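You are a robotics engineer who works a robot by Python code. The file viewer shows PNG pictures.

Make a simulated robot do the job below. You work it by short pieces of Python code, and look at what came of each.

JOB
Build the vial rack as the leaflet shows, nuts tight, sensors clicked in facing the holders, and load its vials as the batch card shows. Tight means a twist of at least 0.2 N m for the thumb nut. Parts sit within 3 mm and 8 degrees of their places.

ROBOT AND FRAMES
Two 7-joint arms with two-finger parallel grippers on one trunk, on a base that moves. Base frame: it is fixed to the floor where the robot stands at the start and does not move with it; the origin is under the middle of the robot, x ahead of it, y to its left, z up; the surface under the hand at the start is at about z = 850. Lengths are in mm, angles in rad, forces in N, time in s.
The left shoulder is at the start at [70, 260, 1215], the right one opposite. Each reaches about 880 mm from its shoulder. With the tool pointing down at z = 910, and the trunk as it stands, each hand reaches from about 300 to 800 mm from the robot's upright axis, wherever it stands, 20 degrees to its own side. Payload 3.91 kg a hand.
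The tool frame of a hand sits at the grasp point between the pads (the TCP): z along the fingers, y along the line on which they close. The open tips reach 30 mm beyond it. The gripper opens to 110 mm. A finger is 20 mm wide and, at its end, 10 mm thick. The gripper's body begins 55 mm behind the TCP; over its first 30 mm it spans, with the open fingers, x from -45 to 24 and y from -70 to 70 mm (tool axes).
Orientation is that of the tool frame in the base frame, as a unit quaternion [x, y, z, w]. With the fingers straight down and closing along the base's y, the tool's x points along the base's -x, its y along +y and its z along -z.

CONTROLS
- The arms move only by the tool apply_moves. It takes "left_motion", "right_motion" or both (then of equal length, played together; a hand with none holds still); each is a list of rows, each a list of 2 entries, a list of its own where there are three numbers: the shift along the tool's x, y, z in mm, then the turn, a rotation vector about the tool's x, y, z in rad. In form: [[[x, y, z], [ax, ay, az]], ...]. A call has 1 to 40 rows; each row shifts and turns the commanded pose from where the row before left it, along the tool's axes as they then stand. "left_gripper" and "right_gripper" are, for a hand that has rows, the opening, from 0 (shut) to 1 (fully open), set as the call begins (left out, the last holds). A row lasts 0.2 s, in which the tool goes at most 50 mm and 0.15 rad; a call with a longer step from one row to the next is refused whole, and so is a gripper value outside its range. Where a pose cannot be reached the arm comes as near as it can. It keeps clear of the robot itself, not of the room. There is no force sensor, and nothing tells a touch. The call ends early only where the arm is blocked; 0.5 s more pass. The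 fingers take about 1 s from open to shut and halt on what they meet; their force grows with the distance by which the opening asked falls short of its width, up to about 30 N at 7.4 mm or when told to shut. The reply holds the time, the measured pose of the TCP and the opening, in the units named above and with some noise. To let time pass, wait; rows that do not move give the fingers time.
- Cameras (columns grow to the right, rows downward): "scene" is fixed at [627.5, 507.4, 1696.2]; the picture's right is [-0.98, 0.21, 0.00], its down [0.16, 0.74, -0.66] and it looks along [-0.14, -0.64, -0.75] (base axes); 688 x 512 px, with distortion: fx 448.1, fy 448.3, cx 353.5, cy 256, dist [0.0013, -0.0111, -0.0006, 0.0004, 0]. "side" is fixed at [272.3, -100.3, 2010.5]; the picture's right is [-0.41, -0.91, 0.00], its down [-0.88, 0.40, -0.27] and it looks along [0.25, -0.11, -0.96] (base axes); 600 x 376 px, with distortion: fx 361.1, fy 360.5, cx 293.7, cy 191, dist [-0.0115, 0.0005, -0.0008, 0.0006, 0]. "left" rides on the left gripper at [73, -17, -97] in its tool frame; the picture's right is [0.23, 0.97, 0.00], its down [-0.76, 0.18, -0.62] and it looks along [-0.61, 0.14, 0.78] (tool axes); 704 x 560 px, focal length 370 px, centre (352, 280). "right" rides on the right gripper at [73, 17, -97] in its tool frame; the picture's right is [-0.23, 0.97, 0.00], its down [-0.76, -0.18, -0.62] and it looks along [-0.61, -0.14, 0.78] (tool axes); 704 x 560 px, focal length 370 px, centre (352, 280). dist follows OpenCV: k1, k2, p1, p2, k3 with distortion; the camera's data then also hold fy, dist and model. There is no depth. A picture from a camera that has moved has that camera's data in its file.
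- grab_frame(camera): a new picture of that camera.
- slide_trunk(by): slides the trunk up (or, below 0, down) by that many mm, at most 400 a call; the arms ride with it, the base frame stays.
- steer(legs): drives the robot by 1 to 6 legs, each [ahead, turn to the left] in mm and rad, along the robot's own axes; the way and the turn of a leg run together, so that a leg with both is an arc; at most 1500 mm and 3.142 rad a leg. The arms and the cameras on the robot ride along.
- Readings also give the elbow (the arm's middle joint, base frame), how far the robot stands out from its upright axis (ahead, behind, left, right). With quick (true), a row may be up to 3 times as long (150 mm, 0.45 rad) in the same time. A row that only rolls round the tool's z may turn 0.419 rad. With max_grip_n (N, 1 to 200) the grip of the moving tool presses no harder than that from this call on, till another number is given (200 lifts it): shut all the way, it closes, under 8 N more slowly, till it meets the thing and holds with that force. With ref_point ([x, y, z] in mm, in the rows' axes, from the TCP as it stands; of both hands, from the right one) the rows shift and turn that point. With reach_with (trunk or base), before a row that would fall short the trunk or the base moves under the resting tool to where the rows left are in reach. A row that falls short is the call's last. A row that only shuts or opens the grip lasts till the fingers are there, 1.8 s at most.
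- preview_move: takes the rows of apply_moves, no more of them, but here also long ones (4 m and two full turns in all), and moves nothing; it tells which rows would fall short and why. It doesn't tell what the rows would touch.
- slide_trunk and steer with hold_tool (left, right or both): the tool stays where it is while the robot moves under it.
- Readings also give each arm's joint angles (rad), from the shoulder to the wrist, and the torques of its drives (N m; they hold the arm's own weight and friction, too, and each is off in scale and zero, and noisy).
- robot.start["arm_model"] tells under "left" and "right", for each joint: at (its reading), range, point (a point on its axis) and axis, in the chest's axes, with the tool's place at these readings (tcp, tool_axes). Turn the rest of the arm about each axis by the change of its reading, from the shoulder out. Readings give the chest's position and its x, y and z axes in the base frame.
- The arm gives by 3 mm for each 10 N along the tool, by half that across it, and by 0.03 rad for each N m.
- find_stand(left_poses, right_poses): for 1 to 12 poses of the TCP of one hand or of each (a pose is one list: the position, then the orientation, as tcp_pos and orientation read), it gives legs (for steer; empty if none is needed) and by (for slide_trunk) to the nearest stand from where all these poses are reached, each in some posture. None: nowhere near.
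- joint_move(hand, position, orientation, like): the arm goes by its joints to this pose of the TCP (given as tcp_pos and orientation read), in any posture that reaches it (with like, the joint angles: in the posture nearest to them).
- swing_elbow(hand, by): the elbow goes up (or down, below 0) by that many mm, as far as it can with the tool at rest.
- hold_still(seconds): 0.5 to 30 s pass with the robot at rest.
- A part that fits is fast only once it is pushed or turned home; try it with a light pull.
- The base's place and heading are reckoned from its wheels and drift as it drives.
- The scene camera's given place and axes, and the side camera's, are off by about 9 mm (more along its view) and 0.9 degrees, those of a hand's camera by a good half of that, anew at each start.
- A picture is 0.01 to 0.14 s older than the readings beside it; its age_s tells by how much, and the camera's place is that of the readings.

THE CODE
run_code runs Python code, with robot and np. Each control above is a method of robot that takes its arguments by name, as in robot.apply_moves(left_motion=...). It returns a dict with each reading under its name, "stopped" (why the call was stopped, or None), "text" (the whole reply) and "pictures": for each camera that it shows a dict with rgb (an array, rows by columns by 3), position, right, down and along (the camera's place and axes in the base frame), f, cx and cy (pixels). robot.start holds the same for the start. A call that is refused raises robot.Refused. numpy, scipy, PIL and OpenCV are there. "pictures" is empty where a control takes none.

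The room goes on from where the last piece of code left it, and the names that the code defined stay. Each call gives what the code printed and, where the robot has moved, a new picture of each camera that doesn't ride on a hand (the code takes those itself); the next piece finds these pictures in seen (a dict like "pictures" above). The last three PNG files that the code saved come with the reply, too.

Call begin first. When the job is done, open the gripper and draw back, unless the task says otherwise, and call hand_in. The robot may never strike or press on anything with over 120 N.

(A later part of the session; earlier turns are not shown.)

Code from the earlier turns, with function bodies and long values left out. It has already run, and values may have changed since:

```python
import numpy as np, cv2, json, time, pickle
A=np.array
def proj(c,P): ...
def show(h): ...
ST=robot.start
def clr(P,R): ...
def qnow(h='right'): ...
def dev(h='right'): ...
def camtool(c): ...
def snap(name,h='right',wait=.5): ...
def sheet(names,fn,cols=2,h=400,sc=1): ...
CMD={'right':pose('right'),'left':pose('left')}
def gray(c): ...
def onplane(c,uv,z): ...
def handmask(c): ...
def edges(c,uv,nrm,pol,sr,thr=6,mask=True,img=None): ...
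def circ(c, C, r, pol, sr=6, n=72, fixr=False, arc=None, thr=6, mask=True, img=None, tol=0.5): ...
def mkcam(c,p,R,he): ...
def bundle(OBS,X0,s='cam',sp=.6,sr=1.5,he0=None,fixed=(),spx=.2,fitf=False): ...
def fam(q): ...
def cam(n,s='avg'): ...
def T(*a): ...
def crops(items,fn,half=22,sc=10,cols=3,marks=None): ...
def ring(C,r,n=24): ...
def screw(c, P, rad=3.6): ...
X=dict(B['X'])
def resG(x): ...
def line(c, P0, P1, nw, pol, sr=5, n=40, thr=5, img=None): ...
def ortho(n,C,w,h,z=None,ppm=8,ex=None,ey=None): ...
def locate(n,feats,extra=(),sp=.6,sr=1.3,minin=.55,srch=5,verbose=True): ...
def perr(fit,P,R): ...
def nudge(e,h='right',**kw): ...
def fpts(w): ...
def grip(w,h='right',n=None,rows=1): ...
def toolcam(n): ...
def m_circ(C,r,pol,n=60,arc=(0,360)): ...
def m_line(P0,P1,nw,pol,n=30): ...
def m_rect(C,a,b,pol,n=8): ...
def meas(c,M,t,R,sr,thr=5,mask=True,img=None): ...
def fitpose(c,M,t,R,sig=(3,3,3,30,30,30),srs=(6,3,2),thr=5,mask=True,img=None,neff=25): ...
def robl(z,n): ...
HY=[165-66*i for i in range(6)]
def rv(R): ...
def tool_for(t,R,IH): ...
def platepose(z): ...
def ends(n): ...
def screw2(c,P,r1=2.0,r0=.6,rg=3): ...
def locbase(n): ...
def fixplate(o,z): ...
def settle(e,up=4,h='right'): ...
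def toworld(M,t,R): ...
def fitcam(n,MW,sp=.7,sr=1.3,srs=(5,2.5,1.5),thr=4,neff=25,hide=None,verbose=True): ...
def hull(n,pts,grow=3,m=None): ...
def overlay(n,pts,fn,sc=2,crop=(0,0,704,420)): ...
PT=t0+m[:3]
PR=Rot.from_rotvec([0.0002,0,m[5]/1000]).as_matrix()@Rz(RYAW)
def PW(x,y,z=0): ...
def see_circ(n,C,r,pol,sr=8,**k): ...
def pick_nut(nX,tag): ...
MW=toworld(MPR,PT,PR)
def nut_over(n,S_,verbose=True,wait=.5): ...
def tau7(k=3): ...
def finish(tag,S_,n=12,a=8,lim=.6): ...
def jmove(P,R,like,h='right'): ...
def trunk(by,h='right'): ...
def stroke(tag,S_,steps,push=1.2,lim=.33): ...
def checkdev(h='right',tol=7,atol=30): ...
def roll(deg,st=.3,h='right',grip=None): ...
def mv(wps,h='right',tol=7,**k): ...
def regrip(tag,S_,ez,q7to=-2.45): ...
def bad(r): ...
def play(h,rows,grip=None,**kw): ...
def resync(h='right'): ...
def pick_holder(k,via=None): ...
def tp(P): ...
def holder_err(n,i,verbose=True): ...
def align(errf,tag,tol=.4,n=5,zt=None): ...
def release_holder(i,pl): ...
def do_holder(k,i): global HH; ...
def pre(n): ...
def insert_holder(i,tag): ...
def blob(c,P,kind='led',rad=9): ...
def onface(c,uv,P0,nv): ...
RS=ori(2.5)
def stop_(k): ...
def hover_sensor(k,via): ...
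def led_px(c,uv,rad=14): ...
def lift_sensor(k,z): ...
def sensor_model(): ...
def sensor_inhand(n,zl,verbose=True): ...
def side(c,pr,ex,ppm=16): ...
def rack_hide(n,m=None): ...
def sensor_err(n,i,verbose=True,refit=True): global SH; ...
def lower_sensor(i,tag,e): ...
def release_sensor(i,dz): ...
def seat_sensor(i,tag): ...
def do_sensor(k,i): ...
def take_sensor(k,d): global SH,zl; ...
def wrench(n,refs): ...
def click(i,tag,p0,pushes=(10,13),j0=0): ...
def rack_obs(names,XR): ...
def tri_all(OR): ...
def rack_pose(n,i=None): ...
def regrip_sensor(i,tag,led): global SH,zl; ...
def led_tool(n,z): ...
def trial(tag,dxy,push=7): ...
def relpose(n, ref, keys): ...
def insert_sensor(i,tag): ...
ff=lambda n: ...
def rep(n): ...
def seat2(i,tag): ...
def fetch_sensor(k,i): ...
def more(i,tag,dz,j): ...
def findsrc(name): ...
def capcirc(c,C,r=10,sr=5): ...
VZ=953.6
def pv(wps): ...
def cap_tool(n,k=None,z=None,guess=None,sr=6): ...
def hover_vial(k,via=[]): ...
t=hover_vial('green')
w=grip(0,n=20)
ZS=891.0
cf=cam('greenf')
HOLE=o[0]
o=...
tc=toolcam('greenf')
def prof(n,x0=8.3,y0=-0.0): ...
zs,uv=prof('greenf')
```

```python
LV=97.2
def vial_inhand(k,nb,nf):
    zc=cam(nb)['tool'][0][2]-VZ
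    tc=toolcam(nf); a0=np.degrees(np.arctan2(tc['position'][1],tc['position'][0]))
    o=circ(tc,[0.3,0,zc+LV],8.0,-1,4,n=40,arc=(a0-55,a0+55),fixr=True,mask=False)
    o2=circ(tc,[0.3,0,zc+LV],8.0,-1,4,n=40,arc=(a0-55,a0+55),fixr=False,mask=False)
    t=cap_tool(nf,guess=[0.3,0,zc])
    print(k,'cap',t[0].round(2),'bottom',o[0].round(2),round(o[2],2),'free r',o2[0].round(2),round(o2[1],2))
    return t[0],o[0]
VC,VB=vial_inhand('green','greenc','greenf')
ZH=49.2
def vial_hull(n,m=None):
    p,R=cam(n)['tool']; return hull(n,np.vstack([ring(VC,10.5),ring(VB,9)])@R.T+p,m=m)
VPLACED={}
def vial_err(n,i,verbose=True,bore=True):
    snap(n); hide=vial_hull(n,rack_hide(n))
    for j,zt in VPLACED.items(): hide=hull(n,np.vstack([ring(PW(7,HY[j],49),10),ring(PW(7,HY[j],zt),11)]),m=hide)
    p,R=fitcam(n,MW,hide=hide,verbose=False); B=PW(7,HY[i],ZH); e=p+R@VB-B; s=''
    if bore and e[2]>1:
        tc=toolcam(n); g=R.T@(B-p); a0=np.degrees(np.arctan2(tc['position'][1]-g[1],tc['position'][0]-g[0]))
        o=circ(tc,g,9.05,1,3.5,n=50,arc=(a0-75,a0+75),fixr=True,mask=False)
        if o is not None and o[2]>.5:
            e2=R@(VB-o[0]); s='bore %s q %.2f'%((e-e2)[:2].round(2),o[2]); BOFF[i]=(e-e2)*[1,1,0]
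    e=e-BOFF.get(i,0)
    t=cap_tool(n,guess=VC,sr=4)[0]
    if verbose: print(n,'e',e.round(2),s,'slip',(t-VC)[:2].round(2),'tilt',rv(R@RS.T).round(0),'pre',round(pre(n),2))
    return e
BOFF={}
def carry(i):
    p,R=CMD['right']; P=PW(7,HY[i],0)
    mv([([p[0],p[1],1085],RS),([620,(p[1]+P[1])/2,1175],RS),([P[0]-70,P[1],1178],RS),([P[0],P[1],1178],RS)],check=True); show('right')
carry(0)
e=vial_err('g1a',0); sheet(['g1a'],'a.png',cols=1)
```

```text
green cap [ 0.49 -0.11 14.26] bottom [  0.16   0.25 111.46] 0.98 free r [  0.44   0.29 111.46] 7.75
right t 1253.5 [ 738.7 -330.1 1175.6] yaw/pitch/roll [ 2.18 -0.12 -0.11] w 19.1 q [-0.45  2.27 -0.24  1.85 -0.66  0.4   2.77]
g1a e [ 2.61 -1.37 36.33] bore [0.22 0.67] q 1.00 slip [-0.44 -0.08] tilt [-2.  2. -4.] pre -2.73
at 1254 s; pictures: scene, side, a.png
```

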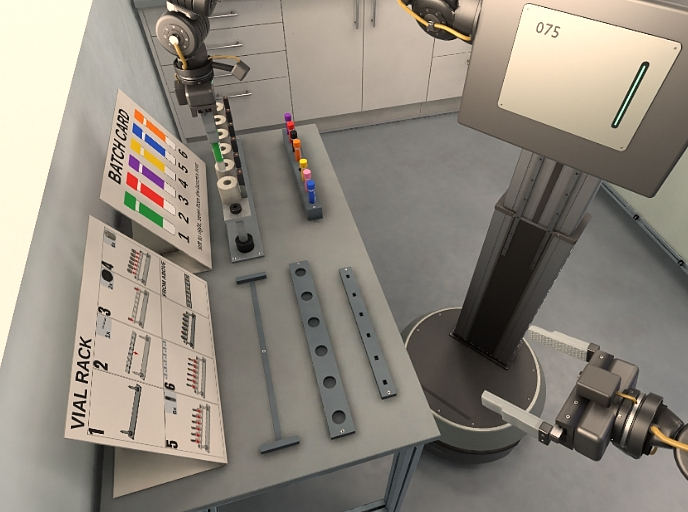

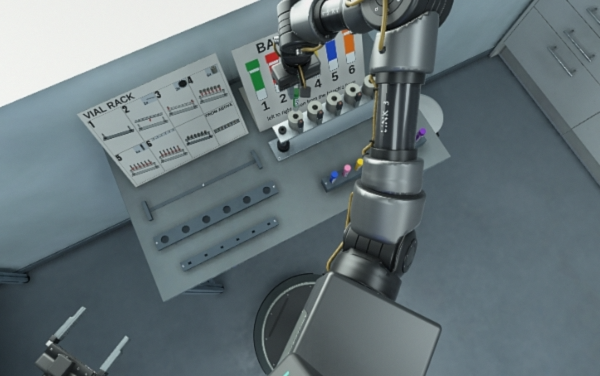

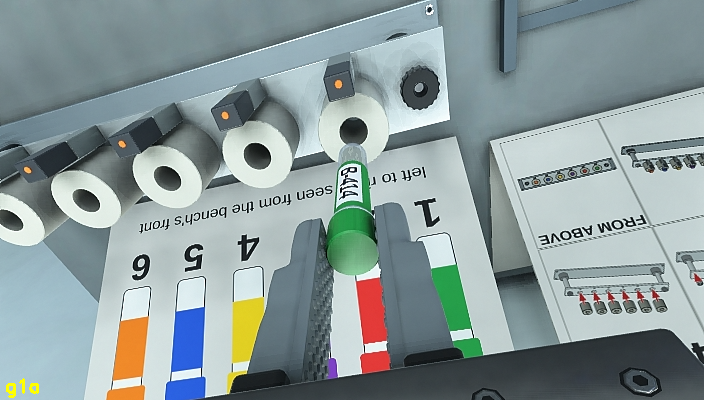

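```python
def align_vial(i,tag,e):
    nudge([-e[0]*.9,-e[1]*.9,14-e[2]],step=8); e=vial_err(tag+'a2',i)
    nudge([-e[0]*.8,-e[1]*.8,3.5-e[2]],step=4)
    for j in range(5):
        n=tag+'b%d'%j; e=vial_err(n,i,bore=False)
        if np.hypot(*e[:2])<.5 and e[2]<5: break
        nudge([-e[0]*.75,-e[1]*.75,(3-e[2])*.7],step=3)
    return e,n
e,n=align_vial(0,'g1',e)
crops([('g1a2',(351,152)),(n,(351,152))],'a.png',half=30,sc=11,cols=2)
```

```text
g1a2 e [-1.09  0.19 15.52] bore [0.22 0.51] q 1.00 slip [-0.46 -0.06] tilt [-3.  2. -4.] pre -1.21
g1b0 e [-0.29  0.22  2.87]  slip [-0.45 -0.09] tilt [-2.  2. -4.] pre -1.84
at 1258 s; pictures: scene, side, a.png
```

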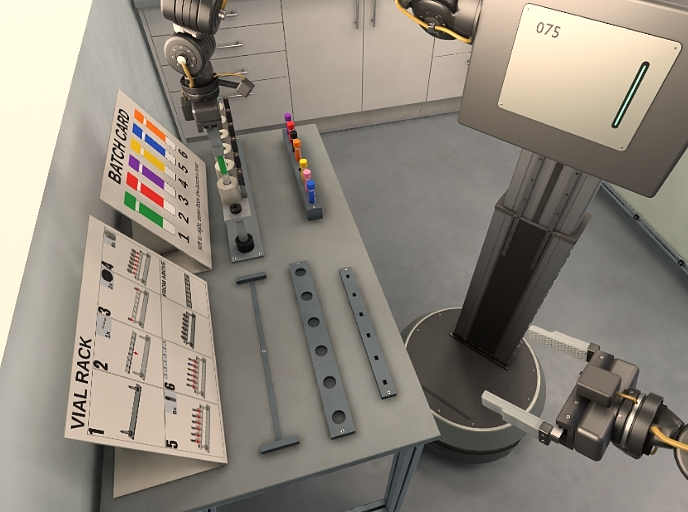

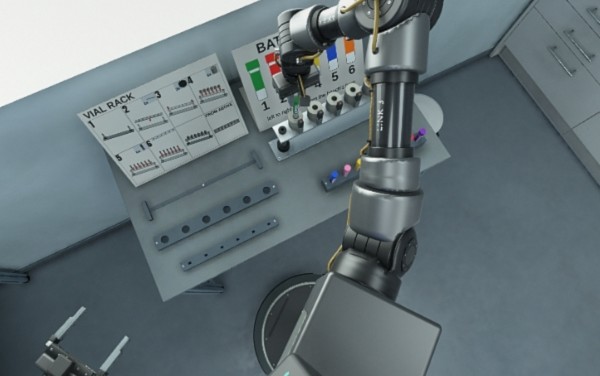

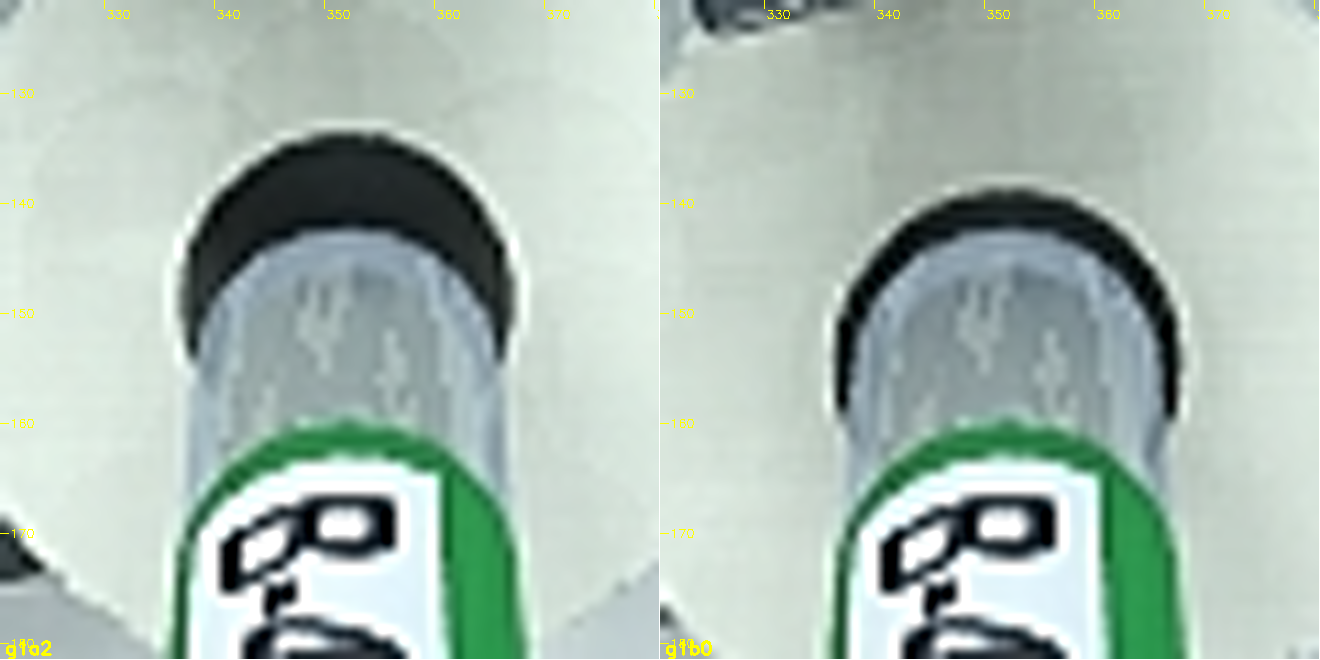

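```python
DEPTH=None
def insert_vial(i,tag,e,n):
    ps=[pre(k) for k in (tag+'a',tag+'a2',n)]; p0=np.mean(ps); refs=[n]
    for j in range(30):
        z=e[2]
        if z>-4: st=2.5
        elif DEPTH is None: st=5 if z>-25 else 3
        else: st=float(np.clip(z-DEPTH-3,2.2,9))
        c_=-e[:2]*.5*(np.hypot(*e[:2])>.6)
        nudge([c_[0],c_[1],-st],step=max(1.25,st/3)); n=tag+'c%d'%j; e=vial_err(n,i,bore=False); F=wrench(n,refs)[2]
        if pre(n)-p0>2.0 or (pre(n)-p0>1.2 and F>4) or e[2]<-76: break
    print('stop at',e.round(2),'preload',round(pre(n)-p0,2),'F',F.round(1)); return e,pre(n)-p0,n
e,pl,n=insert_vial(0,'g1',e,n); sheet([n],'a.png',cols=1)
```

```text
g1c0 e [-0.19  0.15  0.06]  slip [-0.46 -0.11] tilt [-2.  1. -4.] pre -2.15
g1c1 e [-0.29  0.21 -1.32]  slip [-0.45 -0.13] tilt [-2.  2. -5.] pre -1.03
g1c2 e [ 0.    0.26 -3.95]  slip [-0.45 -0.11] tilt [-1.  2. -4.] pre -1.16
g1c3 e [-0.09  0.25 -6.17]  slip [-0.46 -0.01] tilt [-2.  2. -5.] pre -0.88
g1c4 e [ -0.3    0.14 -11.76]  slip [-0.45 -0.09] tilt [-1.  2. -5.] pre -1.47
g1c5 e [ -0.87   0.52 -17.02]  slip [-0.47  0.  ] tilt [-1.  1. -4.] pre -1.73
g1c6 e [  0.26  -0.43 -21.38]  slip [-0.46 -0.06] tilt [-1.  2. -4.] pre -1.09
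g1c7 e [ -0.18  -0.05 -26.34]  slip [-0.41 -0.18] tilt [-2.  2. -5.] pre -1.06
g1c8 e [  0.24  -0.93 -29.37]  slip [-0.44 -0.12] tilt [-2.  2. -4.] pre -1.09
g1c9 e [ -0.13  -0.29 -32.22]  slip [-0.46 -0.09] tilt [-1.  2. -4.] pre -0.93
g1c10 e [ -0.31   0.18 -35.13]  slip [-0.44 -0.04] tilt [-2.  2. -4.] pre -0.84
g1c11 e [ -0.04   0.02 -38.38]  slip [-0.46 -0.02] tilt [-2.  2. -4.] pre -1.09
g1c12 e [  0.14  -0.1  -40.83]  slip [-0.48 -0.  ] tilt [-2.  1. -4.] pre -0.54
g1c13 e [ -0.35   0.13 -44.26]  slip [ 0.03 -0.  ] tilt [-3.  2. -5.] pre -0.97
g1c14 e [  0.03   0.2  -46.77]  slip [-0.44 -0.14] tilt [-3.  1. -4.] pre -0.48
g1c15 e [  0.31   0.22 -50.08]  slip [-0.43 -0.08] tilt [-2.  2. -4.] pre -0.79
g1c16 e [ -0.01   0.62 -53.35]  slip [-0.45 -0.13] tilt [-3.  2. -4.] pre -1.06
g1c17 e [  0.11  -0.1  -55.97]  slip [-0.45 -0.12] tilt [-2.  1. -4.] pre -0.68
g1c18 e [ -0.6    0.06 -58.89]  slip [-0.48  0.06] tilt [-2.  2. -5.] pre -0.6
g1c19 e [  0.01   0.19 -62.2 ]  slip [0.07 0.07] tilt [-2.  2. -5.] pre -0.91
g1c20 e [  0.25   0.16 -64.81]  slip [0.01 0.  ] tilt [-1.  1. -5.] pre -0.52
g1c21 e [  0.34  -0.57 -67.87]  slip [-0.01  0.02] tilt [-2.  3. -4.] pre -0.58
g1c22 e [  0.04   0.04 -70.91]  slip [-0.46 -0.03] tilt [-1.  3. -5.] pre -0.62
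g1c23 e [ -0.39   0.26 -74.44]  slip [-0.46 -0.01] tilt [-1.  2. -4.] pre -1.15
g1c24 e [ -0.03   0.17 -77.06]  slip [-0.47 -0.  ] tilt [-2.  1. -4.] pre -0.77
stop at [ -0.03   0.17 -77.06] preload 1.16 F -0.9
at 1292 s; pictures: scene, side, a.png
```

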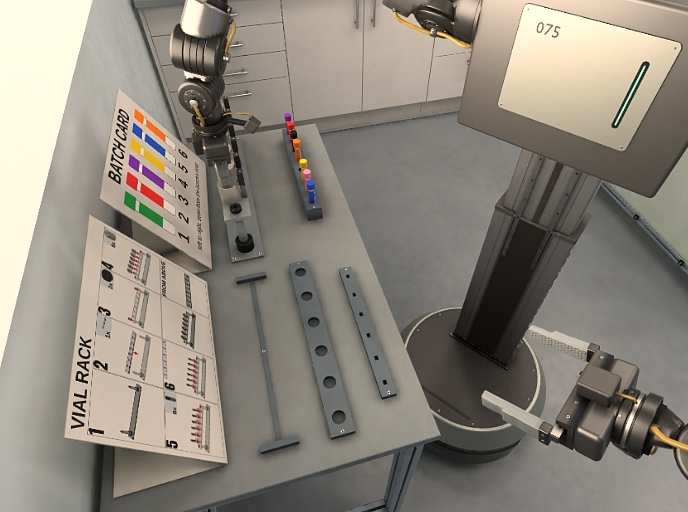

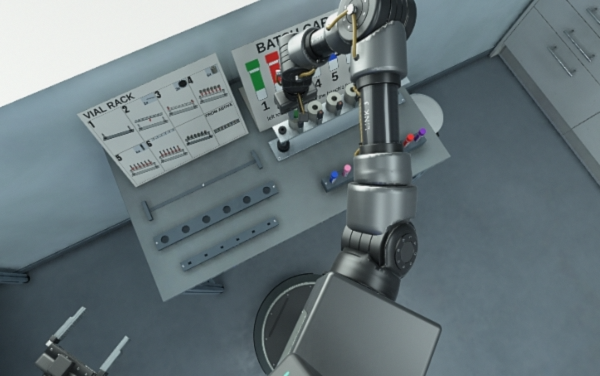

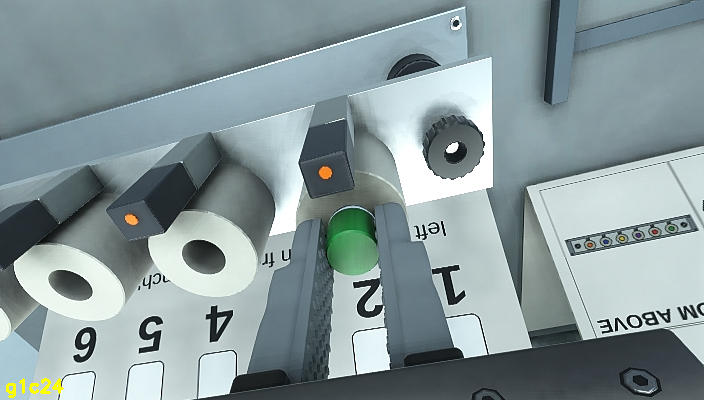

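```python
p0=np.mean([pre('g1c%d'%j) for j in range(20,25)]); refs=['g1c%d'%j for j in range(20,25)]
for j in range(5):
    nudge([0,0,-1.5],step=.75); n='g1d%d'%j; e=vial_err(n,0,bore=False); F=wrench(n,refs)[2]; print('   ',round(pre(n)-p0,2),F.round(1))
    if pre(n)-p0>1.1: break
```

```text
g1d0 e [ -0.42   0.64 -78.75]  slip [-0.45 -0.03] tilt [-2.  1. -4.] pre -0.96
    -0.23 1.3
g1d1 e [ -0.38   0.62 -79.65]  slip [-0.46 -0.06] tilt [-3.  2. -4.] pre -0.36
    0.37 3.5
g1d2 e [ -0.33   0.75 -79.69]  slip [-0.47 -0.04] tilt [-2.  1. -4.] pre 1.1
    1.83 5.3
at 1295 s; pictures: scene, side
```

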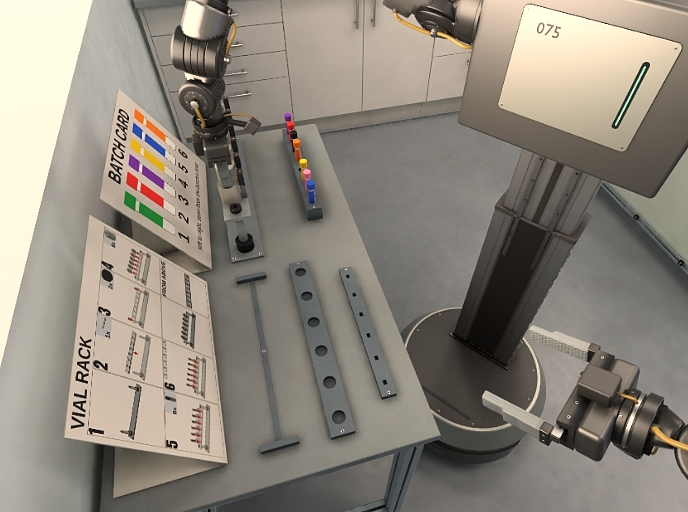

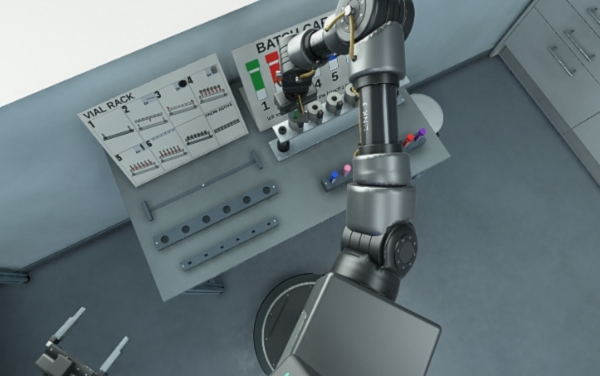

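```python
DEPTH=-79.7
def release_vial(i,tag,pl):
    nudge([0,0,max(pl-.3,0)]); grip(32); n=tag+'z'; snap(n); hide=rack_hide(n); p,R=fitcam(n,MW,hide=hide,verbose=False)
    g=R.T@(PW(7,HY[i],ZH+LV+DEPTH)-p); t,r,q=cap_tool(n,guess=g,sr=5); W=PR.T@(p+R@t-PT)
    print('released: cap at',(W-[7,HY[i],0]).round(2),'r',round(r,2),'q',round(q,2)); VPLACED[i]=ZH+LV+DEPTH
    p,R=CMD['right']; mv([(p+[0,0,20],R)],step=7); mv([(p+[0,0,48],R)],step=14)
release_vial(0,'g1',1.83)
def goto_vial(k):
    p,R=CMD['right']; C=X[k]
    return hover_vial(k,[([p[0]-75,p[1],1110],RS),([(p[0]-75+C[0])/2,(p[1]+C[1])/2,1085],RS),([C[0],C[1],1045],RS)])
t=goto_vial('red'); show('right')
sheet(['g1z','redb'],'a.png')
```

```text
released: cap at [-0.49  0.83 66.7 ] r 10.07 q 0.57
red hover [-0.12 -0.83 44.96] 9.8 0.74 [ 0.98 -0.78 -0.8   0.    0.   -3.64] [ 0.09  1.9  -1.71  1.71  0.04  0.2   2.18]
down [-1.07 -0.41 14.38] 9.43 0.78 [ 0.72  1.7   0.26  0.    0.   -3.64]
down [-0.63  0.04 12.77] 9.45 0.74 [-0.61  1.21 -0.37  0.    0.   -3.64]
right t 1305.0 [ 553.4 -647.9  966.5] yaw/pitch/roll [ 2.29 -0.    0.  ] w 32.8 q [ 0.1   1.82 -1.73  1.64  0.05  0.18  2.19]
at 1305 s; pictures: scene, side, a.png
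```

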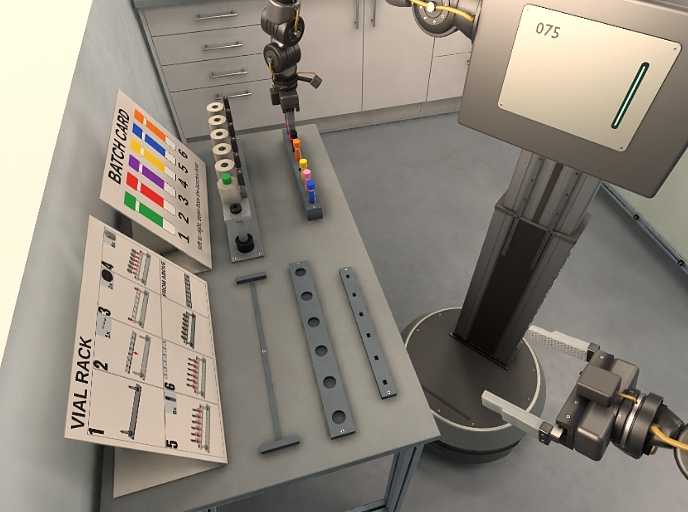

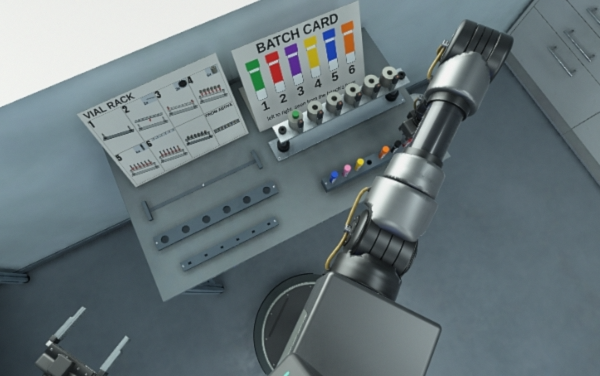

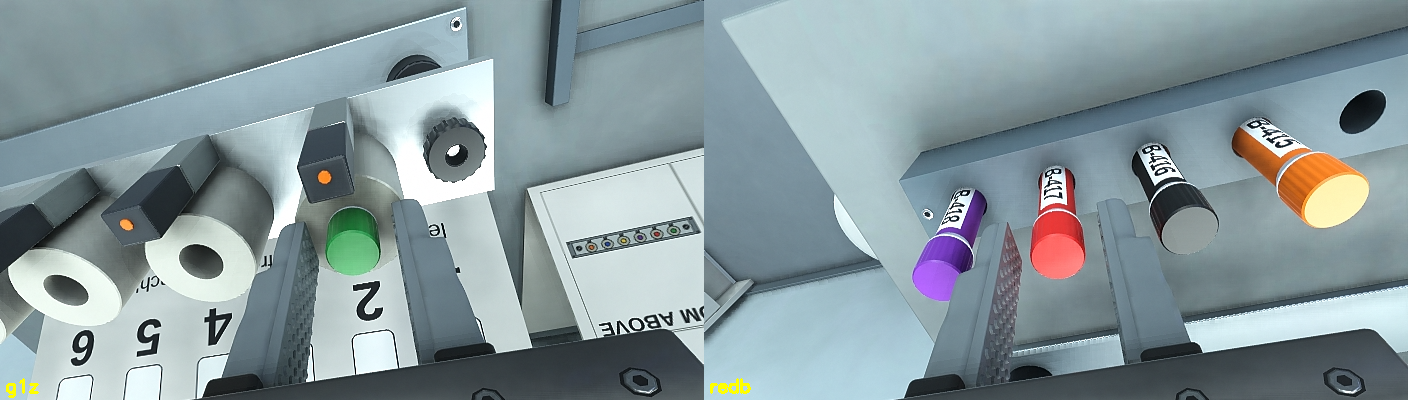

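```python
def take_vial(k):
    global VC,VB
    w=grip(0,n=20); snap(k+'c'); assert 18<w<21,w
    nudge([0,0,15],step=4); nudge([0,0,22],step=6); nudge([0,0,23],step=8); snap(k+'f')
    VC,VB=vial_inhand(k,k+'c',k+'f'); assert np.hypot(*VB[:2])<3 and 11.5<VC[2]<16
def insert_vial(i,tag,e,n):
    ps=[pre(k) for k in (tag+'a2',n)]; refs=[n]
    for j in range(30):
        z=e[2]; p0=np.mean(ps[-4:])
        st=2.5 if z>-4 else float(np.clip(z-DEPTH-3,1.5,12))
        c_=-e[:2]*.5*(np.hypot(*e[:2])>.6)*(z>DEPTH+4)
        nudge([c_[0],c_[1],-st],step=max(st/2 if st<3 else 1.5,st/3)); n=tag+'c%d'%j; e=vial_err(n,i,bore=False,verbose=j<3 or z<DEPTH+8); F=wrench(n,refs[-3:])[2]; pl=pre(n)-p0
        if pl>2.0 or (pl>1.1 and (F>4 or e[2]<DEPTH+.8)) or e[2]<DEPTH-1.5: break
        if e[2]>DEPTH+1 and pl<1.1: ps.append(pre(n)); refs.append(n)
    print('stop at',e.round(2),'preload',round(pl,2),'F',F.round(1))
    if abs(e[2]-DEPTH)>1.4: raise RuntimeError('vial not at its seat')
    return e,pl,n
def put_vial(k,i):
    tag='g%d'%(i+1); take_vial(k); carry(i); e=vial_err(tag+'a',i); assert e[2]>25 and np.hypot(*e[:2])<7
    e,n=align_vial(i,tag,e); assert np.hypot(*e[:2])<.9
    e,pl,n=insert_vial(i,tag,e,n); release_vial(i,tag,pl)
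put_vial('red',1); show('right'); snap('tmp')
sheet(['g2a','g2z'],'a.png')
```

```text
red cap [ 0.51  0.   12.03] bottom [  0.72   0.24 109.23] 1.0 free r [  0.99   0.29 109.23] 7.76
right t 1313.5 [ 741.2 -396.1 1178.1] yaw/pitch/roll [ 2.29 -0.    0.  ] w 19.1 q [-0.36  2.28 -0.49  1.8  -0.54  0.46  2.66]
g2a e [ 1.53 -1.03 40.6 ] bore [0.07 0.79] q 1.00 slip [-0.31  0.02] tilt [-1.  1. -5.] pre -0.71
g2a2 e [-0.82 -0.49 14.14] bore [0.   0.62] q 1.00 slip [0.49 0.1 ] tilt [-1. -1. -4.] pre -0.57
g2b0 e [0.02 0.67 3.18]  slip [0.5  0.05] tilt [-0. -1. -4.] pre -0.89
g2b1 e [0.04 0.64 3.17]  slip [0.49 0.1 ] tilt [-0. -1. -4.] pre -0.78
g2b2 e [ 0.08 -0.26  3.02]  slip [0.5  0.09] tilt [-1.  1. -5.] pre -0.81
g2c0 e [ 0.33 -0.18  0.41]  slip [0.5 0.1] tilt [-1. -0. -4.] pre -0.92
g2c1 e [ 0.04 -1.17 -1.65]  slip [0.51 0.09] tilt [-0.  1. -4.] pre -0.48
g2c2 e [ 0.23 -0.2  -3.71]  slip [0.5  0.11] tilt [-0.  1. -4.] pre -0.04
g2c10 e [  0.56   0.1  -78.03]  slip [-0.28 -0.05] tilt [ 0.  1. -4.] pre -0.06
g2c11 e [  0.71   0.02 -79.2 ]  slip [-0.29 -0.05] tilt [ 0.  1. -4.] pre 0.27
g2c12 e [  0.72  -0.05 -79.26]  slip [-0.28 -0.07] tilt [-1. -0. -4.] pre 1.71
stop at [  0.72  -0.05 -79.26] preload 1.88 F 6.8
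released: cap at [ 0.4   0.63 66.7 ] r 10.13 q 0.58
right t 1339.9 [ 741.  -394.8 1103.6] yaw/pitch/roll [ 2.29 -0.    0.  ] w 32.1 q [-0.54  2.15 -0.39  1.77 -0.51  0.32  2.65]
at 1340 s; pictures: scene, side, a.png
```

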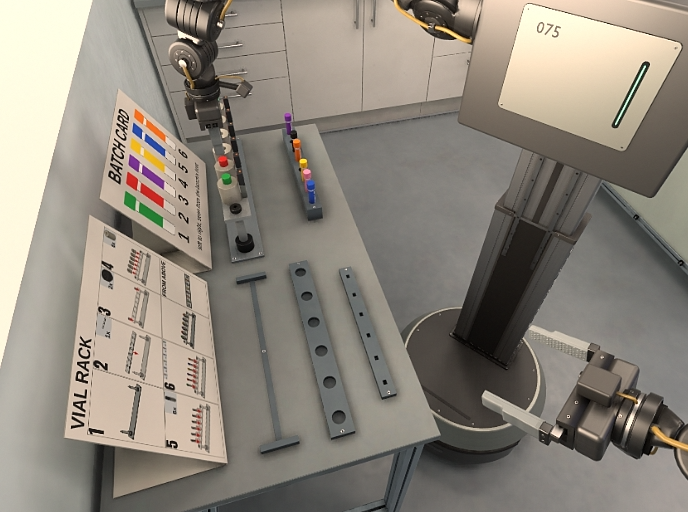

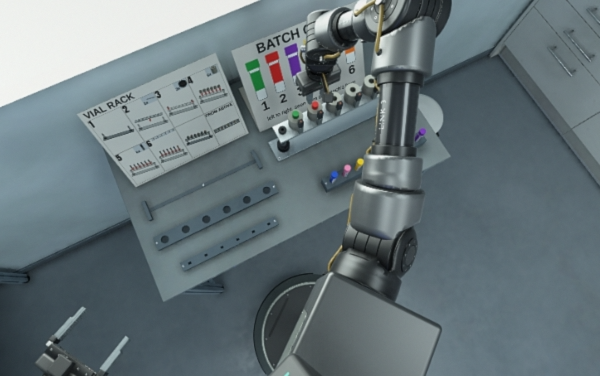

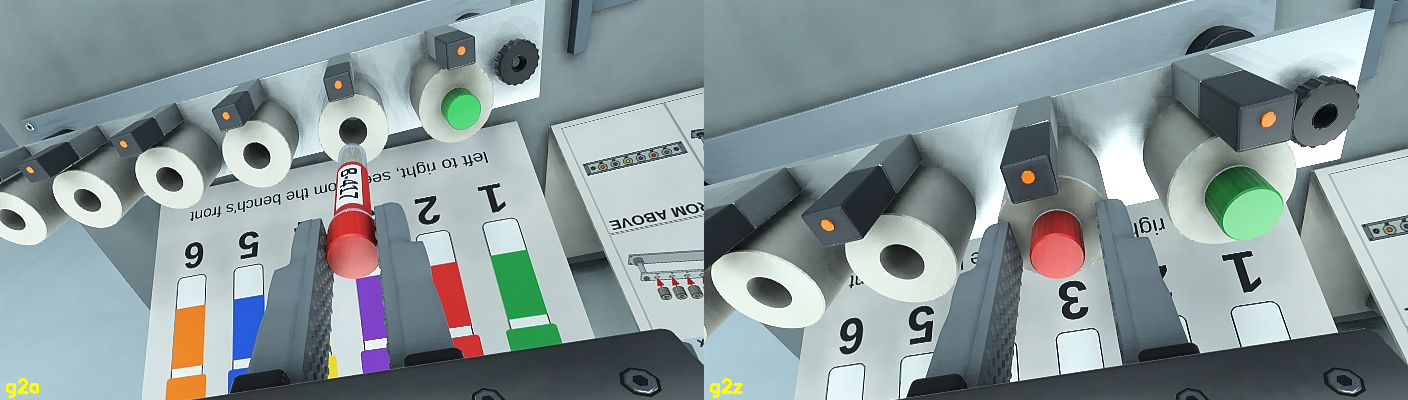

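```python
exec(findsrc('hover_vial')[1].replace('[0,0,13]','[0,0,14]').replace('t[2]-13','t[2]-14'))
t=goto_vial('purple'); put_vial('purple',2); show('right')
sheet(['g3a','g3z'],'a.png')
```

```text
purple hover [ 0.3  -0.3  46.62] 9.37 0.83 [ 1.19 -0.73  0.7  -2.   -0.04 -3.64] [ 0.08  1.86 -1.81  1.54  0.16  0.32  2.2 ]
down [-0.7  -0.38 13.57] 9.41 0.71 [ 1.43  0.73 -0.18 -2.   -0.04 -3.64]
purple cap [-0.25 -0.09 13.65] bottom [  0.35  -0.04 110.85] 1.0 free r [  0.69   0.04 110.85] 7.7
right t 1355.5 [ 743.9 -462.9 1176.4] yaw/pitch/roll [ 2.29 -0.   -0.11] w 19.0 q [-0.36  2.3  -0.73  1.72 -0.34  0.53  2.58]
g3a e [ 2.54 -0.04 37.91] bore [-0.19 -0.15] q 1.00 slip [-0.23 -0.44] tilt [-0. -1. -4.] pre -1.79
g3a2 e [-0.9  -1.24 15.47] bore [-0.25  0.03] q 1.00 slip [0.45 0.03] tilt [ 0. -0. -4.] pre -0.32
g3b0 e [-0.5   0.34  3.14]  slip [0.5  0.01] tilt [-0. -1. -4.] pre -0.68
g3b1 e [ 0.14 -0.23  3.04]  slip [0.5  0.02] tilt [ 0. -0. -4.] pre -0.68
g3c0 e [ 0.46 -0.18  0.37]  slip [0.51 0.04] tilt [-0. -1. -4.] pre -0.85
g3c1 e [-0.09  0.23 -1.47]  slip [0.5  0.03] tilt [-0. -0. -4.] pre -0.19
g3c2 e [ 0.21 -0.32 -3.52]  slip [0.51 0.01] tilt [ 0.  0. -4.] pre 0.26
g3c10 e [  0.32  -0.33 -77.53]  slip [-0.5  -0.12] tilt [-0. -1. -4.] pre 0.89
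g3c11 e [  0.23   0.38 -79.23]  slip [-0.49 -0.12] tilt [-2. -2. -4.] pre 0.68
g3c12 e [  0.13  -0.17 -80.19]  slip [-0.52 -0.  ] tilt [ 1. -1. -4.] pre 1.23
g3c13 e [  0.15  -0.22 -80.2 ]  slip [-0.5 -0.1] tilt [-1. -1. -4.] pre 2.72
stop at [  0.15  -0.22 -80.2 ] preload 2.29 F 6.2
released: cap at [-0.35  0.01 66.7 ] r 9.46 q 0.78
right t 1383.4 [ 742.3 -461.6 1107.1] yaw/pitch/roll [ 2.29 -0.   -0.11] w 31.9 q [-0.5   2.17 -0.63  1.69 -0.34  0.41  2.57]
at 1383 s; pictures: scene, side, a.png
```

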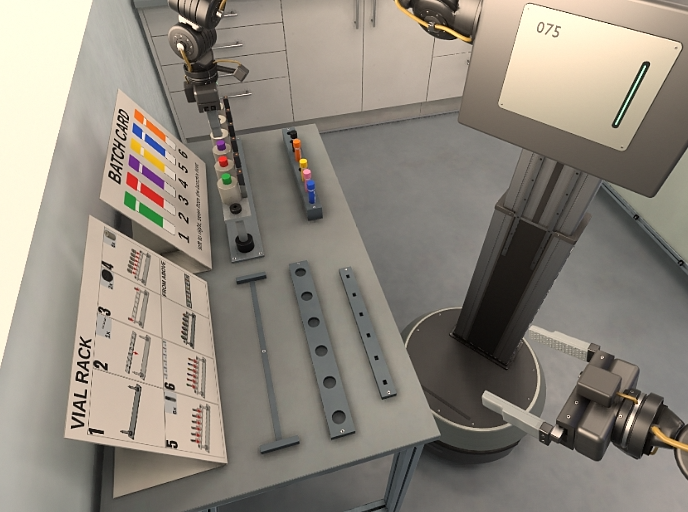

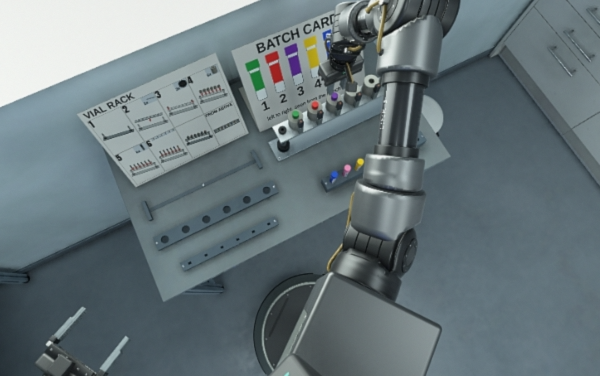

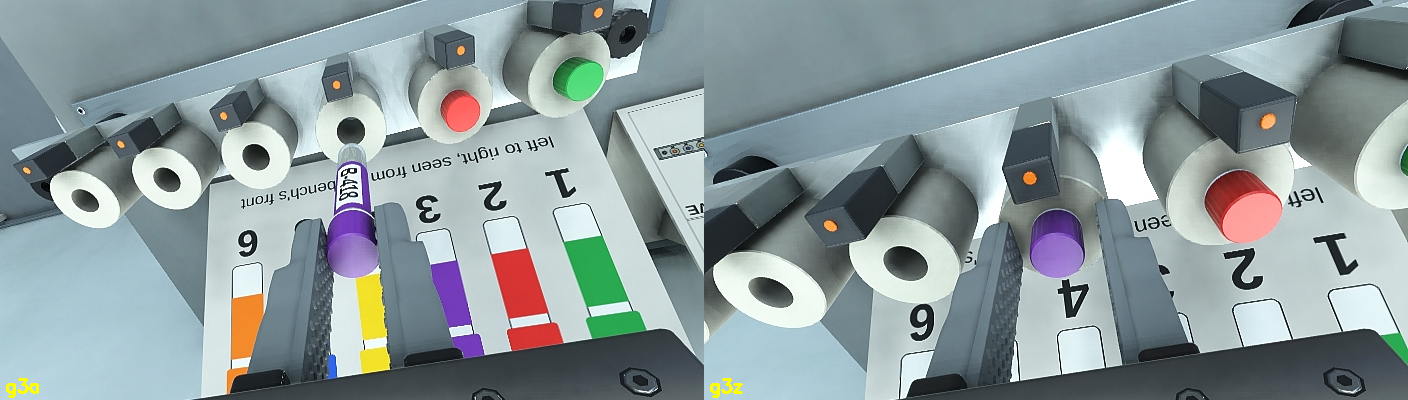

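```python
DEPTH=-79.9
t=goto_vial('yellow'); put_vial('yellow',3); show('right')
sheet(['g4a','g4z'],'a.png')
```

```text
yellow hover [-0.27  0.54 47.52] 9.97 0.92 [ 1.63 -1.39  1.6  -0.04  2.   -3.64] [-0.3   1.94 -1.03  2.17 -0.2  -0.23  2.45]
down [-0.55 -0.24 13.45] 9.39 0.83 [ 0.07 -1.47  0.92 -0.04  2.   -3.64]
yellow cap [ 0.58  0.08 13.02] bottom [  0.59   0.02 110.22] 1.0 free r [  0.9    0.1  110.22] 7.72
right t 1396.4 [ 748.  -528.7 1178.6] yaw/pitch/roll [ 2.29 -0.11  0.  ] w 19.0 q [-0.38  2.27 -0.91  1.58 -0.18  0.64  2.52]
g4a e [ 1.93 -0.42 40.05] bore [ 0.63 -0.16] q 1.00 slip [-0.02 -0.08] tilt [ 0.  2. -5.] pre -0.29
g4a2 e [-1.16 -0.69 13.76] bore [0.56 0.11] q 1.00 slip [-0.48 -0.16] tilt [-0.  1. -4.] pre -0.53
g4b0 e [-0.51 -1.09  3.92]  slip [-0.47 -0.1 ] tilt [ 0.  2. -4.] pre -0.11
g4b1 e [ 0.42 -0.36  2.91]  slip [-0.38 -0.07] tilt [ 0.  2. -4.] pre -0.48
g4b2 e [ 0.48 -0.1   3.02]  slip [-0.43 -0.03] tilt [ 1.  2. -4.] pre -0.42
g4c0 e [-0.08  0.39  1.77]  slip [-0.43  0.08] tilt [ 0.  3. -4.] pre 0.82
g4c1 e [ 0.15  0.09 -1.33]  slip [-0.41 -0.01] tilt [-0.  2. -4.] pre 0.22
g4c2 e [-0.36  0.75 -3.12]  slip [-0.43 -0.16] tilt [-0.  2. -4.] pre 0.93
g4c10 e [ -0.45  -0.03 -78.2 ]  slip [-0.37 -0.23] tilt [-0.  2. -4.] pre 0.75
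g4c11 e [ -0.27   0.39 -79.39]  slip [-0.42 -0.07] tilt [ 1.  2. -4.] pre 1.05
g4c12 e [ -0.25   0.35 -79.36]  slip [-0.41 -0.08] tilt [ 0.  2. -4.] pre 2.59
stop at [ -0.25   0.35 -79.36] preload 2.06 F 5.8
released: cap at [ 0.87  0.43 66.5 ] r 9.89 q 0.58
right t 1424.6 [ 746.7 -526.5 1106.4] yaw/pitch/roll [ 2.29 -0.11  0.  ] w 31.5 q [-0.51  2.15 -0.81  1.55 -0.17  0.51  2.52]
at 1425 s; pictures: scene, side, a.png
```

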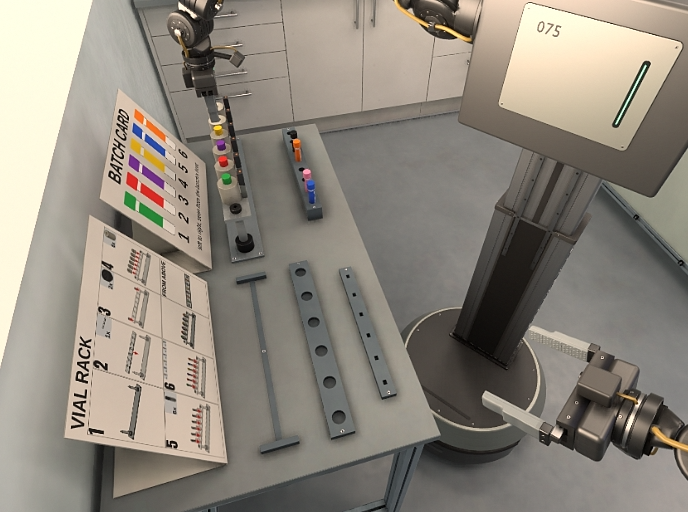

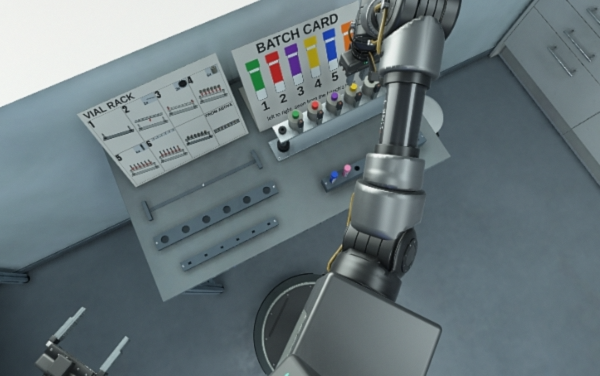

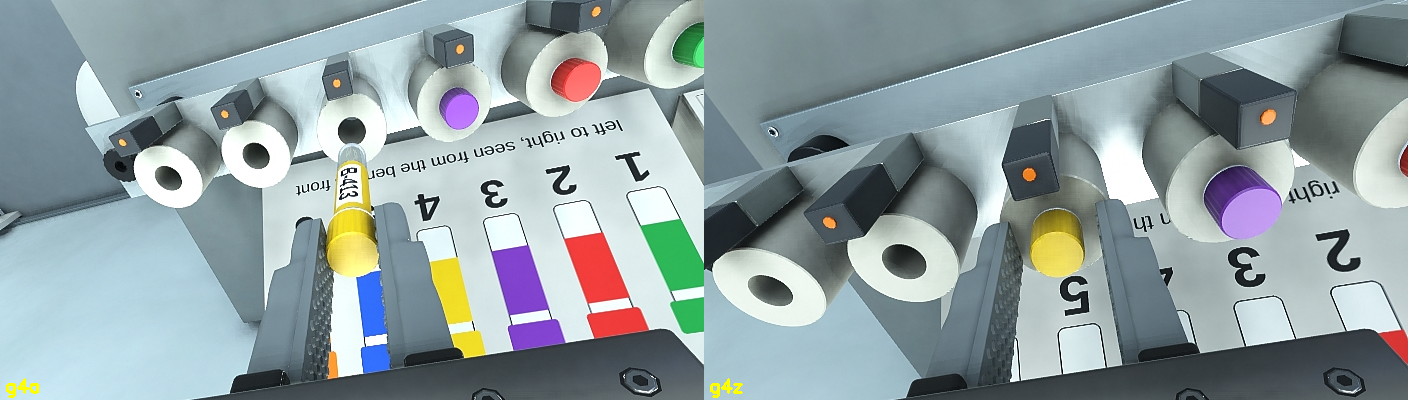

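```python
t=goto_vial('blue'); put_vial('blue',4); show('right')
sheet(['g5a','g5z'],'a.png')
```

```text
blue hover [-0.43  1.51 47.05] 9.27 0.86 [ 0.4  -2.2   1.3  -0.09  4.   -3.64] [-0.77  2.   -0.45  2.3  -0.31 -0.4   2.74]
down [ 1.02 -1.71 13.65] 9.24 0.74 [ 1.39 -0.59  0.05 -0.09  4.   -3.64]
down [ 0.47 -0.22 13.45] 9.24 0.85 [ 1.84 -0.   -0.35 -0.09  4.   -3.64]
blue cap [ 1.19  0.21 14.42] bottom [  0.88  -0.3  111.62] 1.0 free r [  1.01  -0.27 111.62] 7.89
right t 1439.8 [ 752.1 -592.1 1178.7] yaw/pitch/roll [ 2.29 -0.11  0.  ] w 19.3 q [-0.29  2.16 -0.98  1.4  -0.28  0.73  2.35]
g5a e [ 1.55 -0.64 39.45] bore [ 0.69 -0.17] q 1.00 slip [ 0.48 -0.02] tilt [-0.  2. -4.] pre 0.49
g5a2 e [ 1.03  0.2  13.51] bore [ 0.54 -0.44] q 1.00 slip [ 0.49 -0.  ] tilt [-0.  2. -4.] pre 0.0
g5b0 e [-1.48  0.23  4.27]  slip [ 0.48 -0.02] tilt [-0.  3. -4.] pre 0.77
g5b1 e [-0.88  0.2   3.93]  slip [ 0.5  -0.01] tilt [-0.  3. -4.] pre 1.31
g5b2 e [ 0.09 -0.3   2.69]  slip [ 0.48 -0.02] tilt [-0.  2. -4.] pre 0.72
g5c0 e [ 0.08 -1.07  0.11]  slip [ 0.49 -0.03] tilt [ 0.  3. -4.] pre 0.65
g5c1 e [ 0.51 -0.26 -2.33]  slip [ 0.5  -0.04] tilt [-0.  2. -4.] pre 0.71
g5c2 e [-0.    0.03 -4.7 ]  slip [ 0.49 -0.02] tilt [-1.  3. -4.] pre 0.83
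g5c9 e [ -0.2    0.18 -77.31]  slip [-0.43 -0.22] tilt [ 0.  2. -4.] pre 1.73
g5c10 e [ -0.03   0.21 -78.74]  slip [-0.46 -0.14] tilt [-1.  2. -4.] pre 1.8
g5c11 e [  0.04   0.22 -78.73]  slip [-0.47 -0.18] tilt [-1.  1. -4.] pre 3.3
stop at [  0.04   0.22 -78.73] preload 1.56 F 4.8
released: cap at [ 0.72  0.15 66.5 ] r 9.52 q 0.78
right t 1466.4 [ 750.1 -592.8 1107.8] yaw/pitch/roll [ 2.41 -0.    0.  ] w 32.2 q [-0.39  2.03 -0.9   1.37 -0.27  0.62  2.34]
at 1466 s; pictures: scene, side, a.png
```

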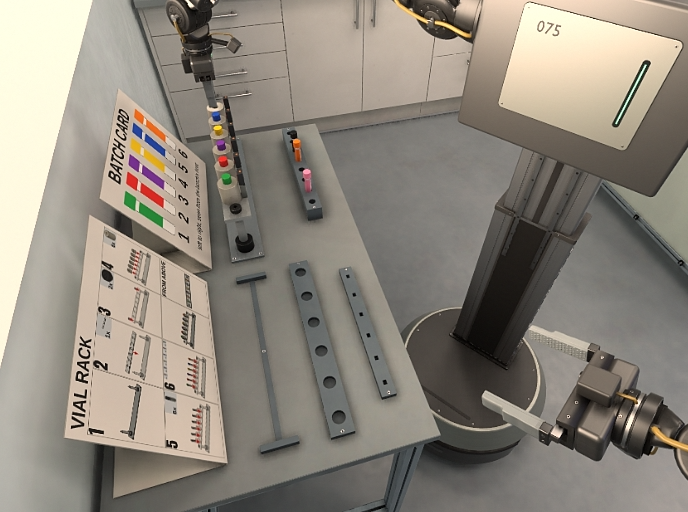

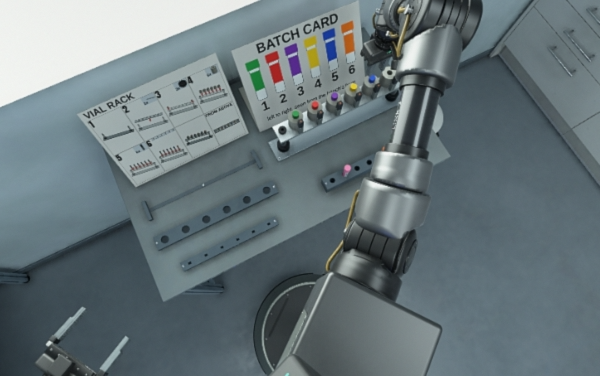

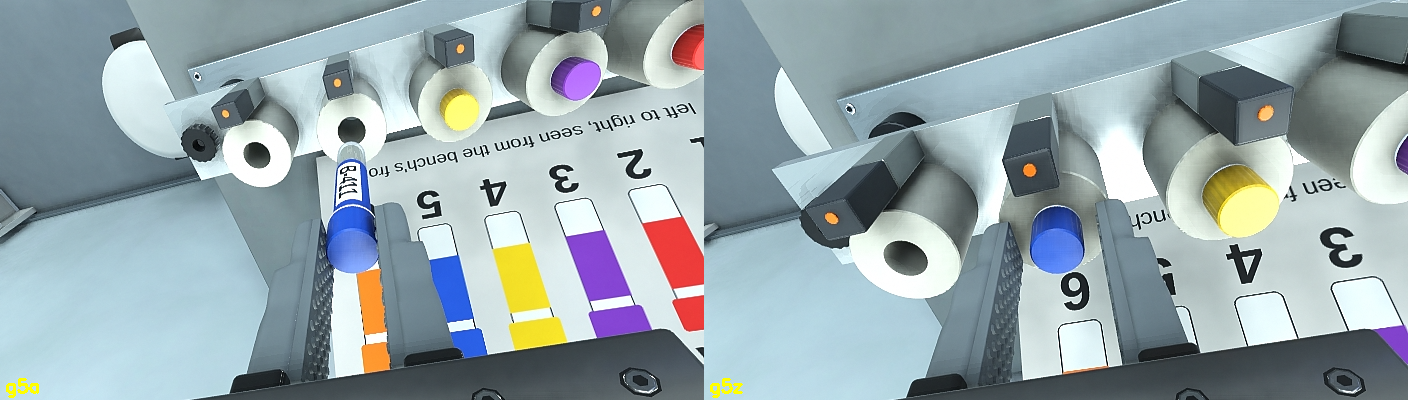

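```python
DEPTH=-79.6
t=goto_vial('orange'); put_vial('orange',5); show('right')
sheet(['g6a','g6z'],'a.png')
```

```text
orange hover [ 0.36 -0.34 48.12] 9.95 0.85 [ 1.25 -0.79  1.2  -2.04  1.96  0.36] [-0.13  1.94 -1.39  1.97 -0.04 -0.03  2.28]
down [-0.01 -0.33 13.34] 9.35 0.81 [ 2.26  0.83  0.42 -2.04  1.96  0.36]
orange cap [ 0.3   0.03 13.46] bottom [  0.23  -0.08 110.66] 0.98 free r [  0.54  -0.   110.66] 7.72
right t 1479.1 [ 755.9 -660.3 1179.6] yaw/pitch/roll [ 2.52 -0.12 -0.11] w 19.0 q [-0.33  2.08 -1.11  1.18 -0.12  0.88  2.34]
g6a e [ 2.43 -0.21 40.86] bore [ 0.69 -0.1 ] q 1.00 slip [0.02 0.03] tilt [-0.  2. -3.] pre 0.93
g6a2 e [-0.81 -0.44 13.89] bore [ 0.59 -0.13] q 1.00 slip [0.02 0.02] tilt [-2.  2. -3.] pre 0.83
g6b0 e [-0.25 -0.46  4.21]  slip [0.02 0.02] tilt [-1.  3. -3.] pre 1.54
g6b1 e [0.13 0.49 3.07]  slip [0.02 0.01] tilt [-1.  2. -2.] pre 1.25
g6b2 e [0.17 0.52 3.02]  slip [0.02 0.01] tilt [-1.  2. -3.] pre 1.25
g6b3 e [-0.76 -0.2   2.82]  slip [0.01 0.02] tilt [-1.  3. -3.] pre 1.06
g6b4 e [ 0.47 -0.59  3.48]  slip [0.03 0.04] tilt [-1.  3. -3.] pre 1.59
g6c0 e [-0.53  0.72  0.68]  slip [0.02 0.  ] tilt [-2.  3. -3.] pre 1.62
g6c1 e [-0.01  0.47 -1.61]  slip [0.02 0.01] tilt [-2.  3. -3.] pre 1.84
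g6c2 e [ 0.36  0.32 -4.52]  slip [0.02 0.02] tilt [-2.  2. -3.] pre 1.43
g6c9 e [  0.27  -0.24 -77.02]  slip [0.01 0.  ] tilt [-2.  2. -3.] pre 2.43
g6c10 e [  0.22  -0.16 -78.64]  slip [-0.18 -0.02] tilt [-2.  3. -3.] pre 2.31
g6c11 e [  0.03  -0.03 -78.78]  slip [-0.1  -0.01] tilt [-4.  1. -3.] pre 3.66
stop at [  0.03  -0.03 -78.78] preload 1.47 F 5.4
released: cap at [ 0.3   0.14 66.8 ] r 10.07 q 0.64
right t 1507.5 [ 753.4 -658.9 1107.5] yaw/pitch/roll [ 2.41 -0.12 -0.11] w 32.0 q [-0.45  1.96 -1.01  1.14 -0.11  0.78  2.35]
at 1507 s; pictures: scene, side, a.png
```

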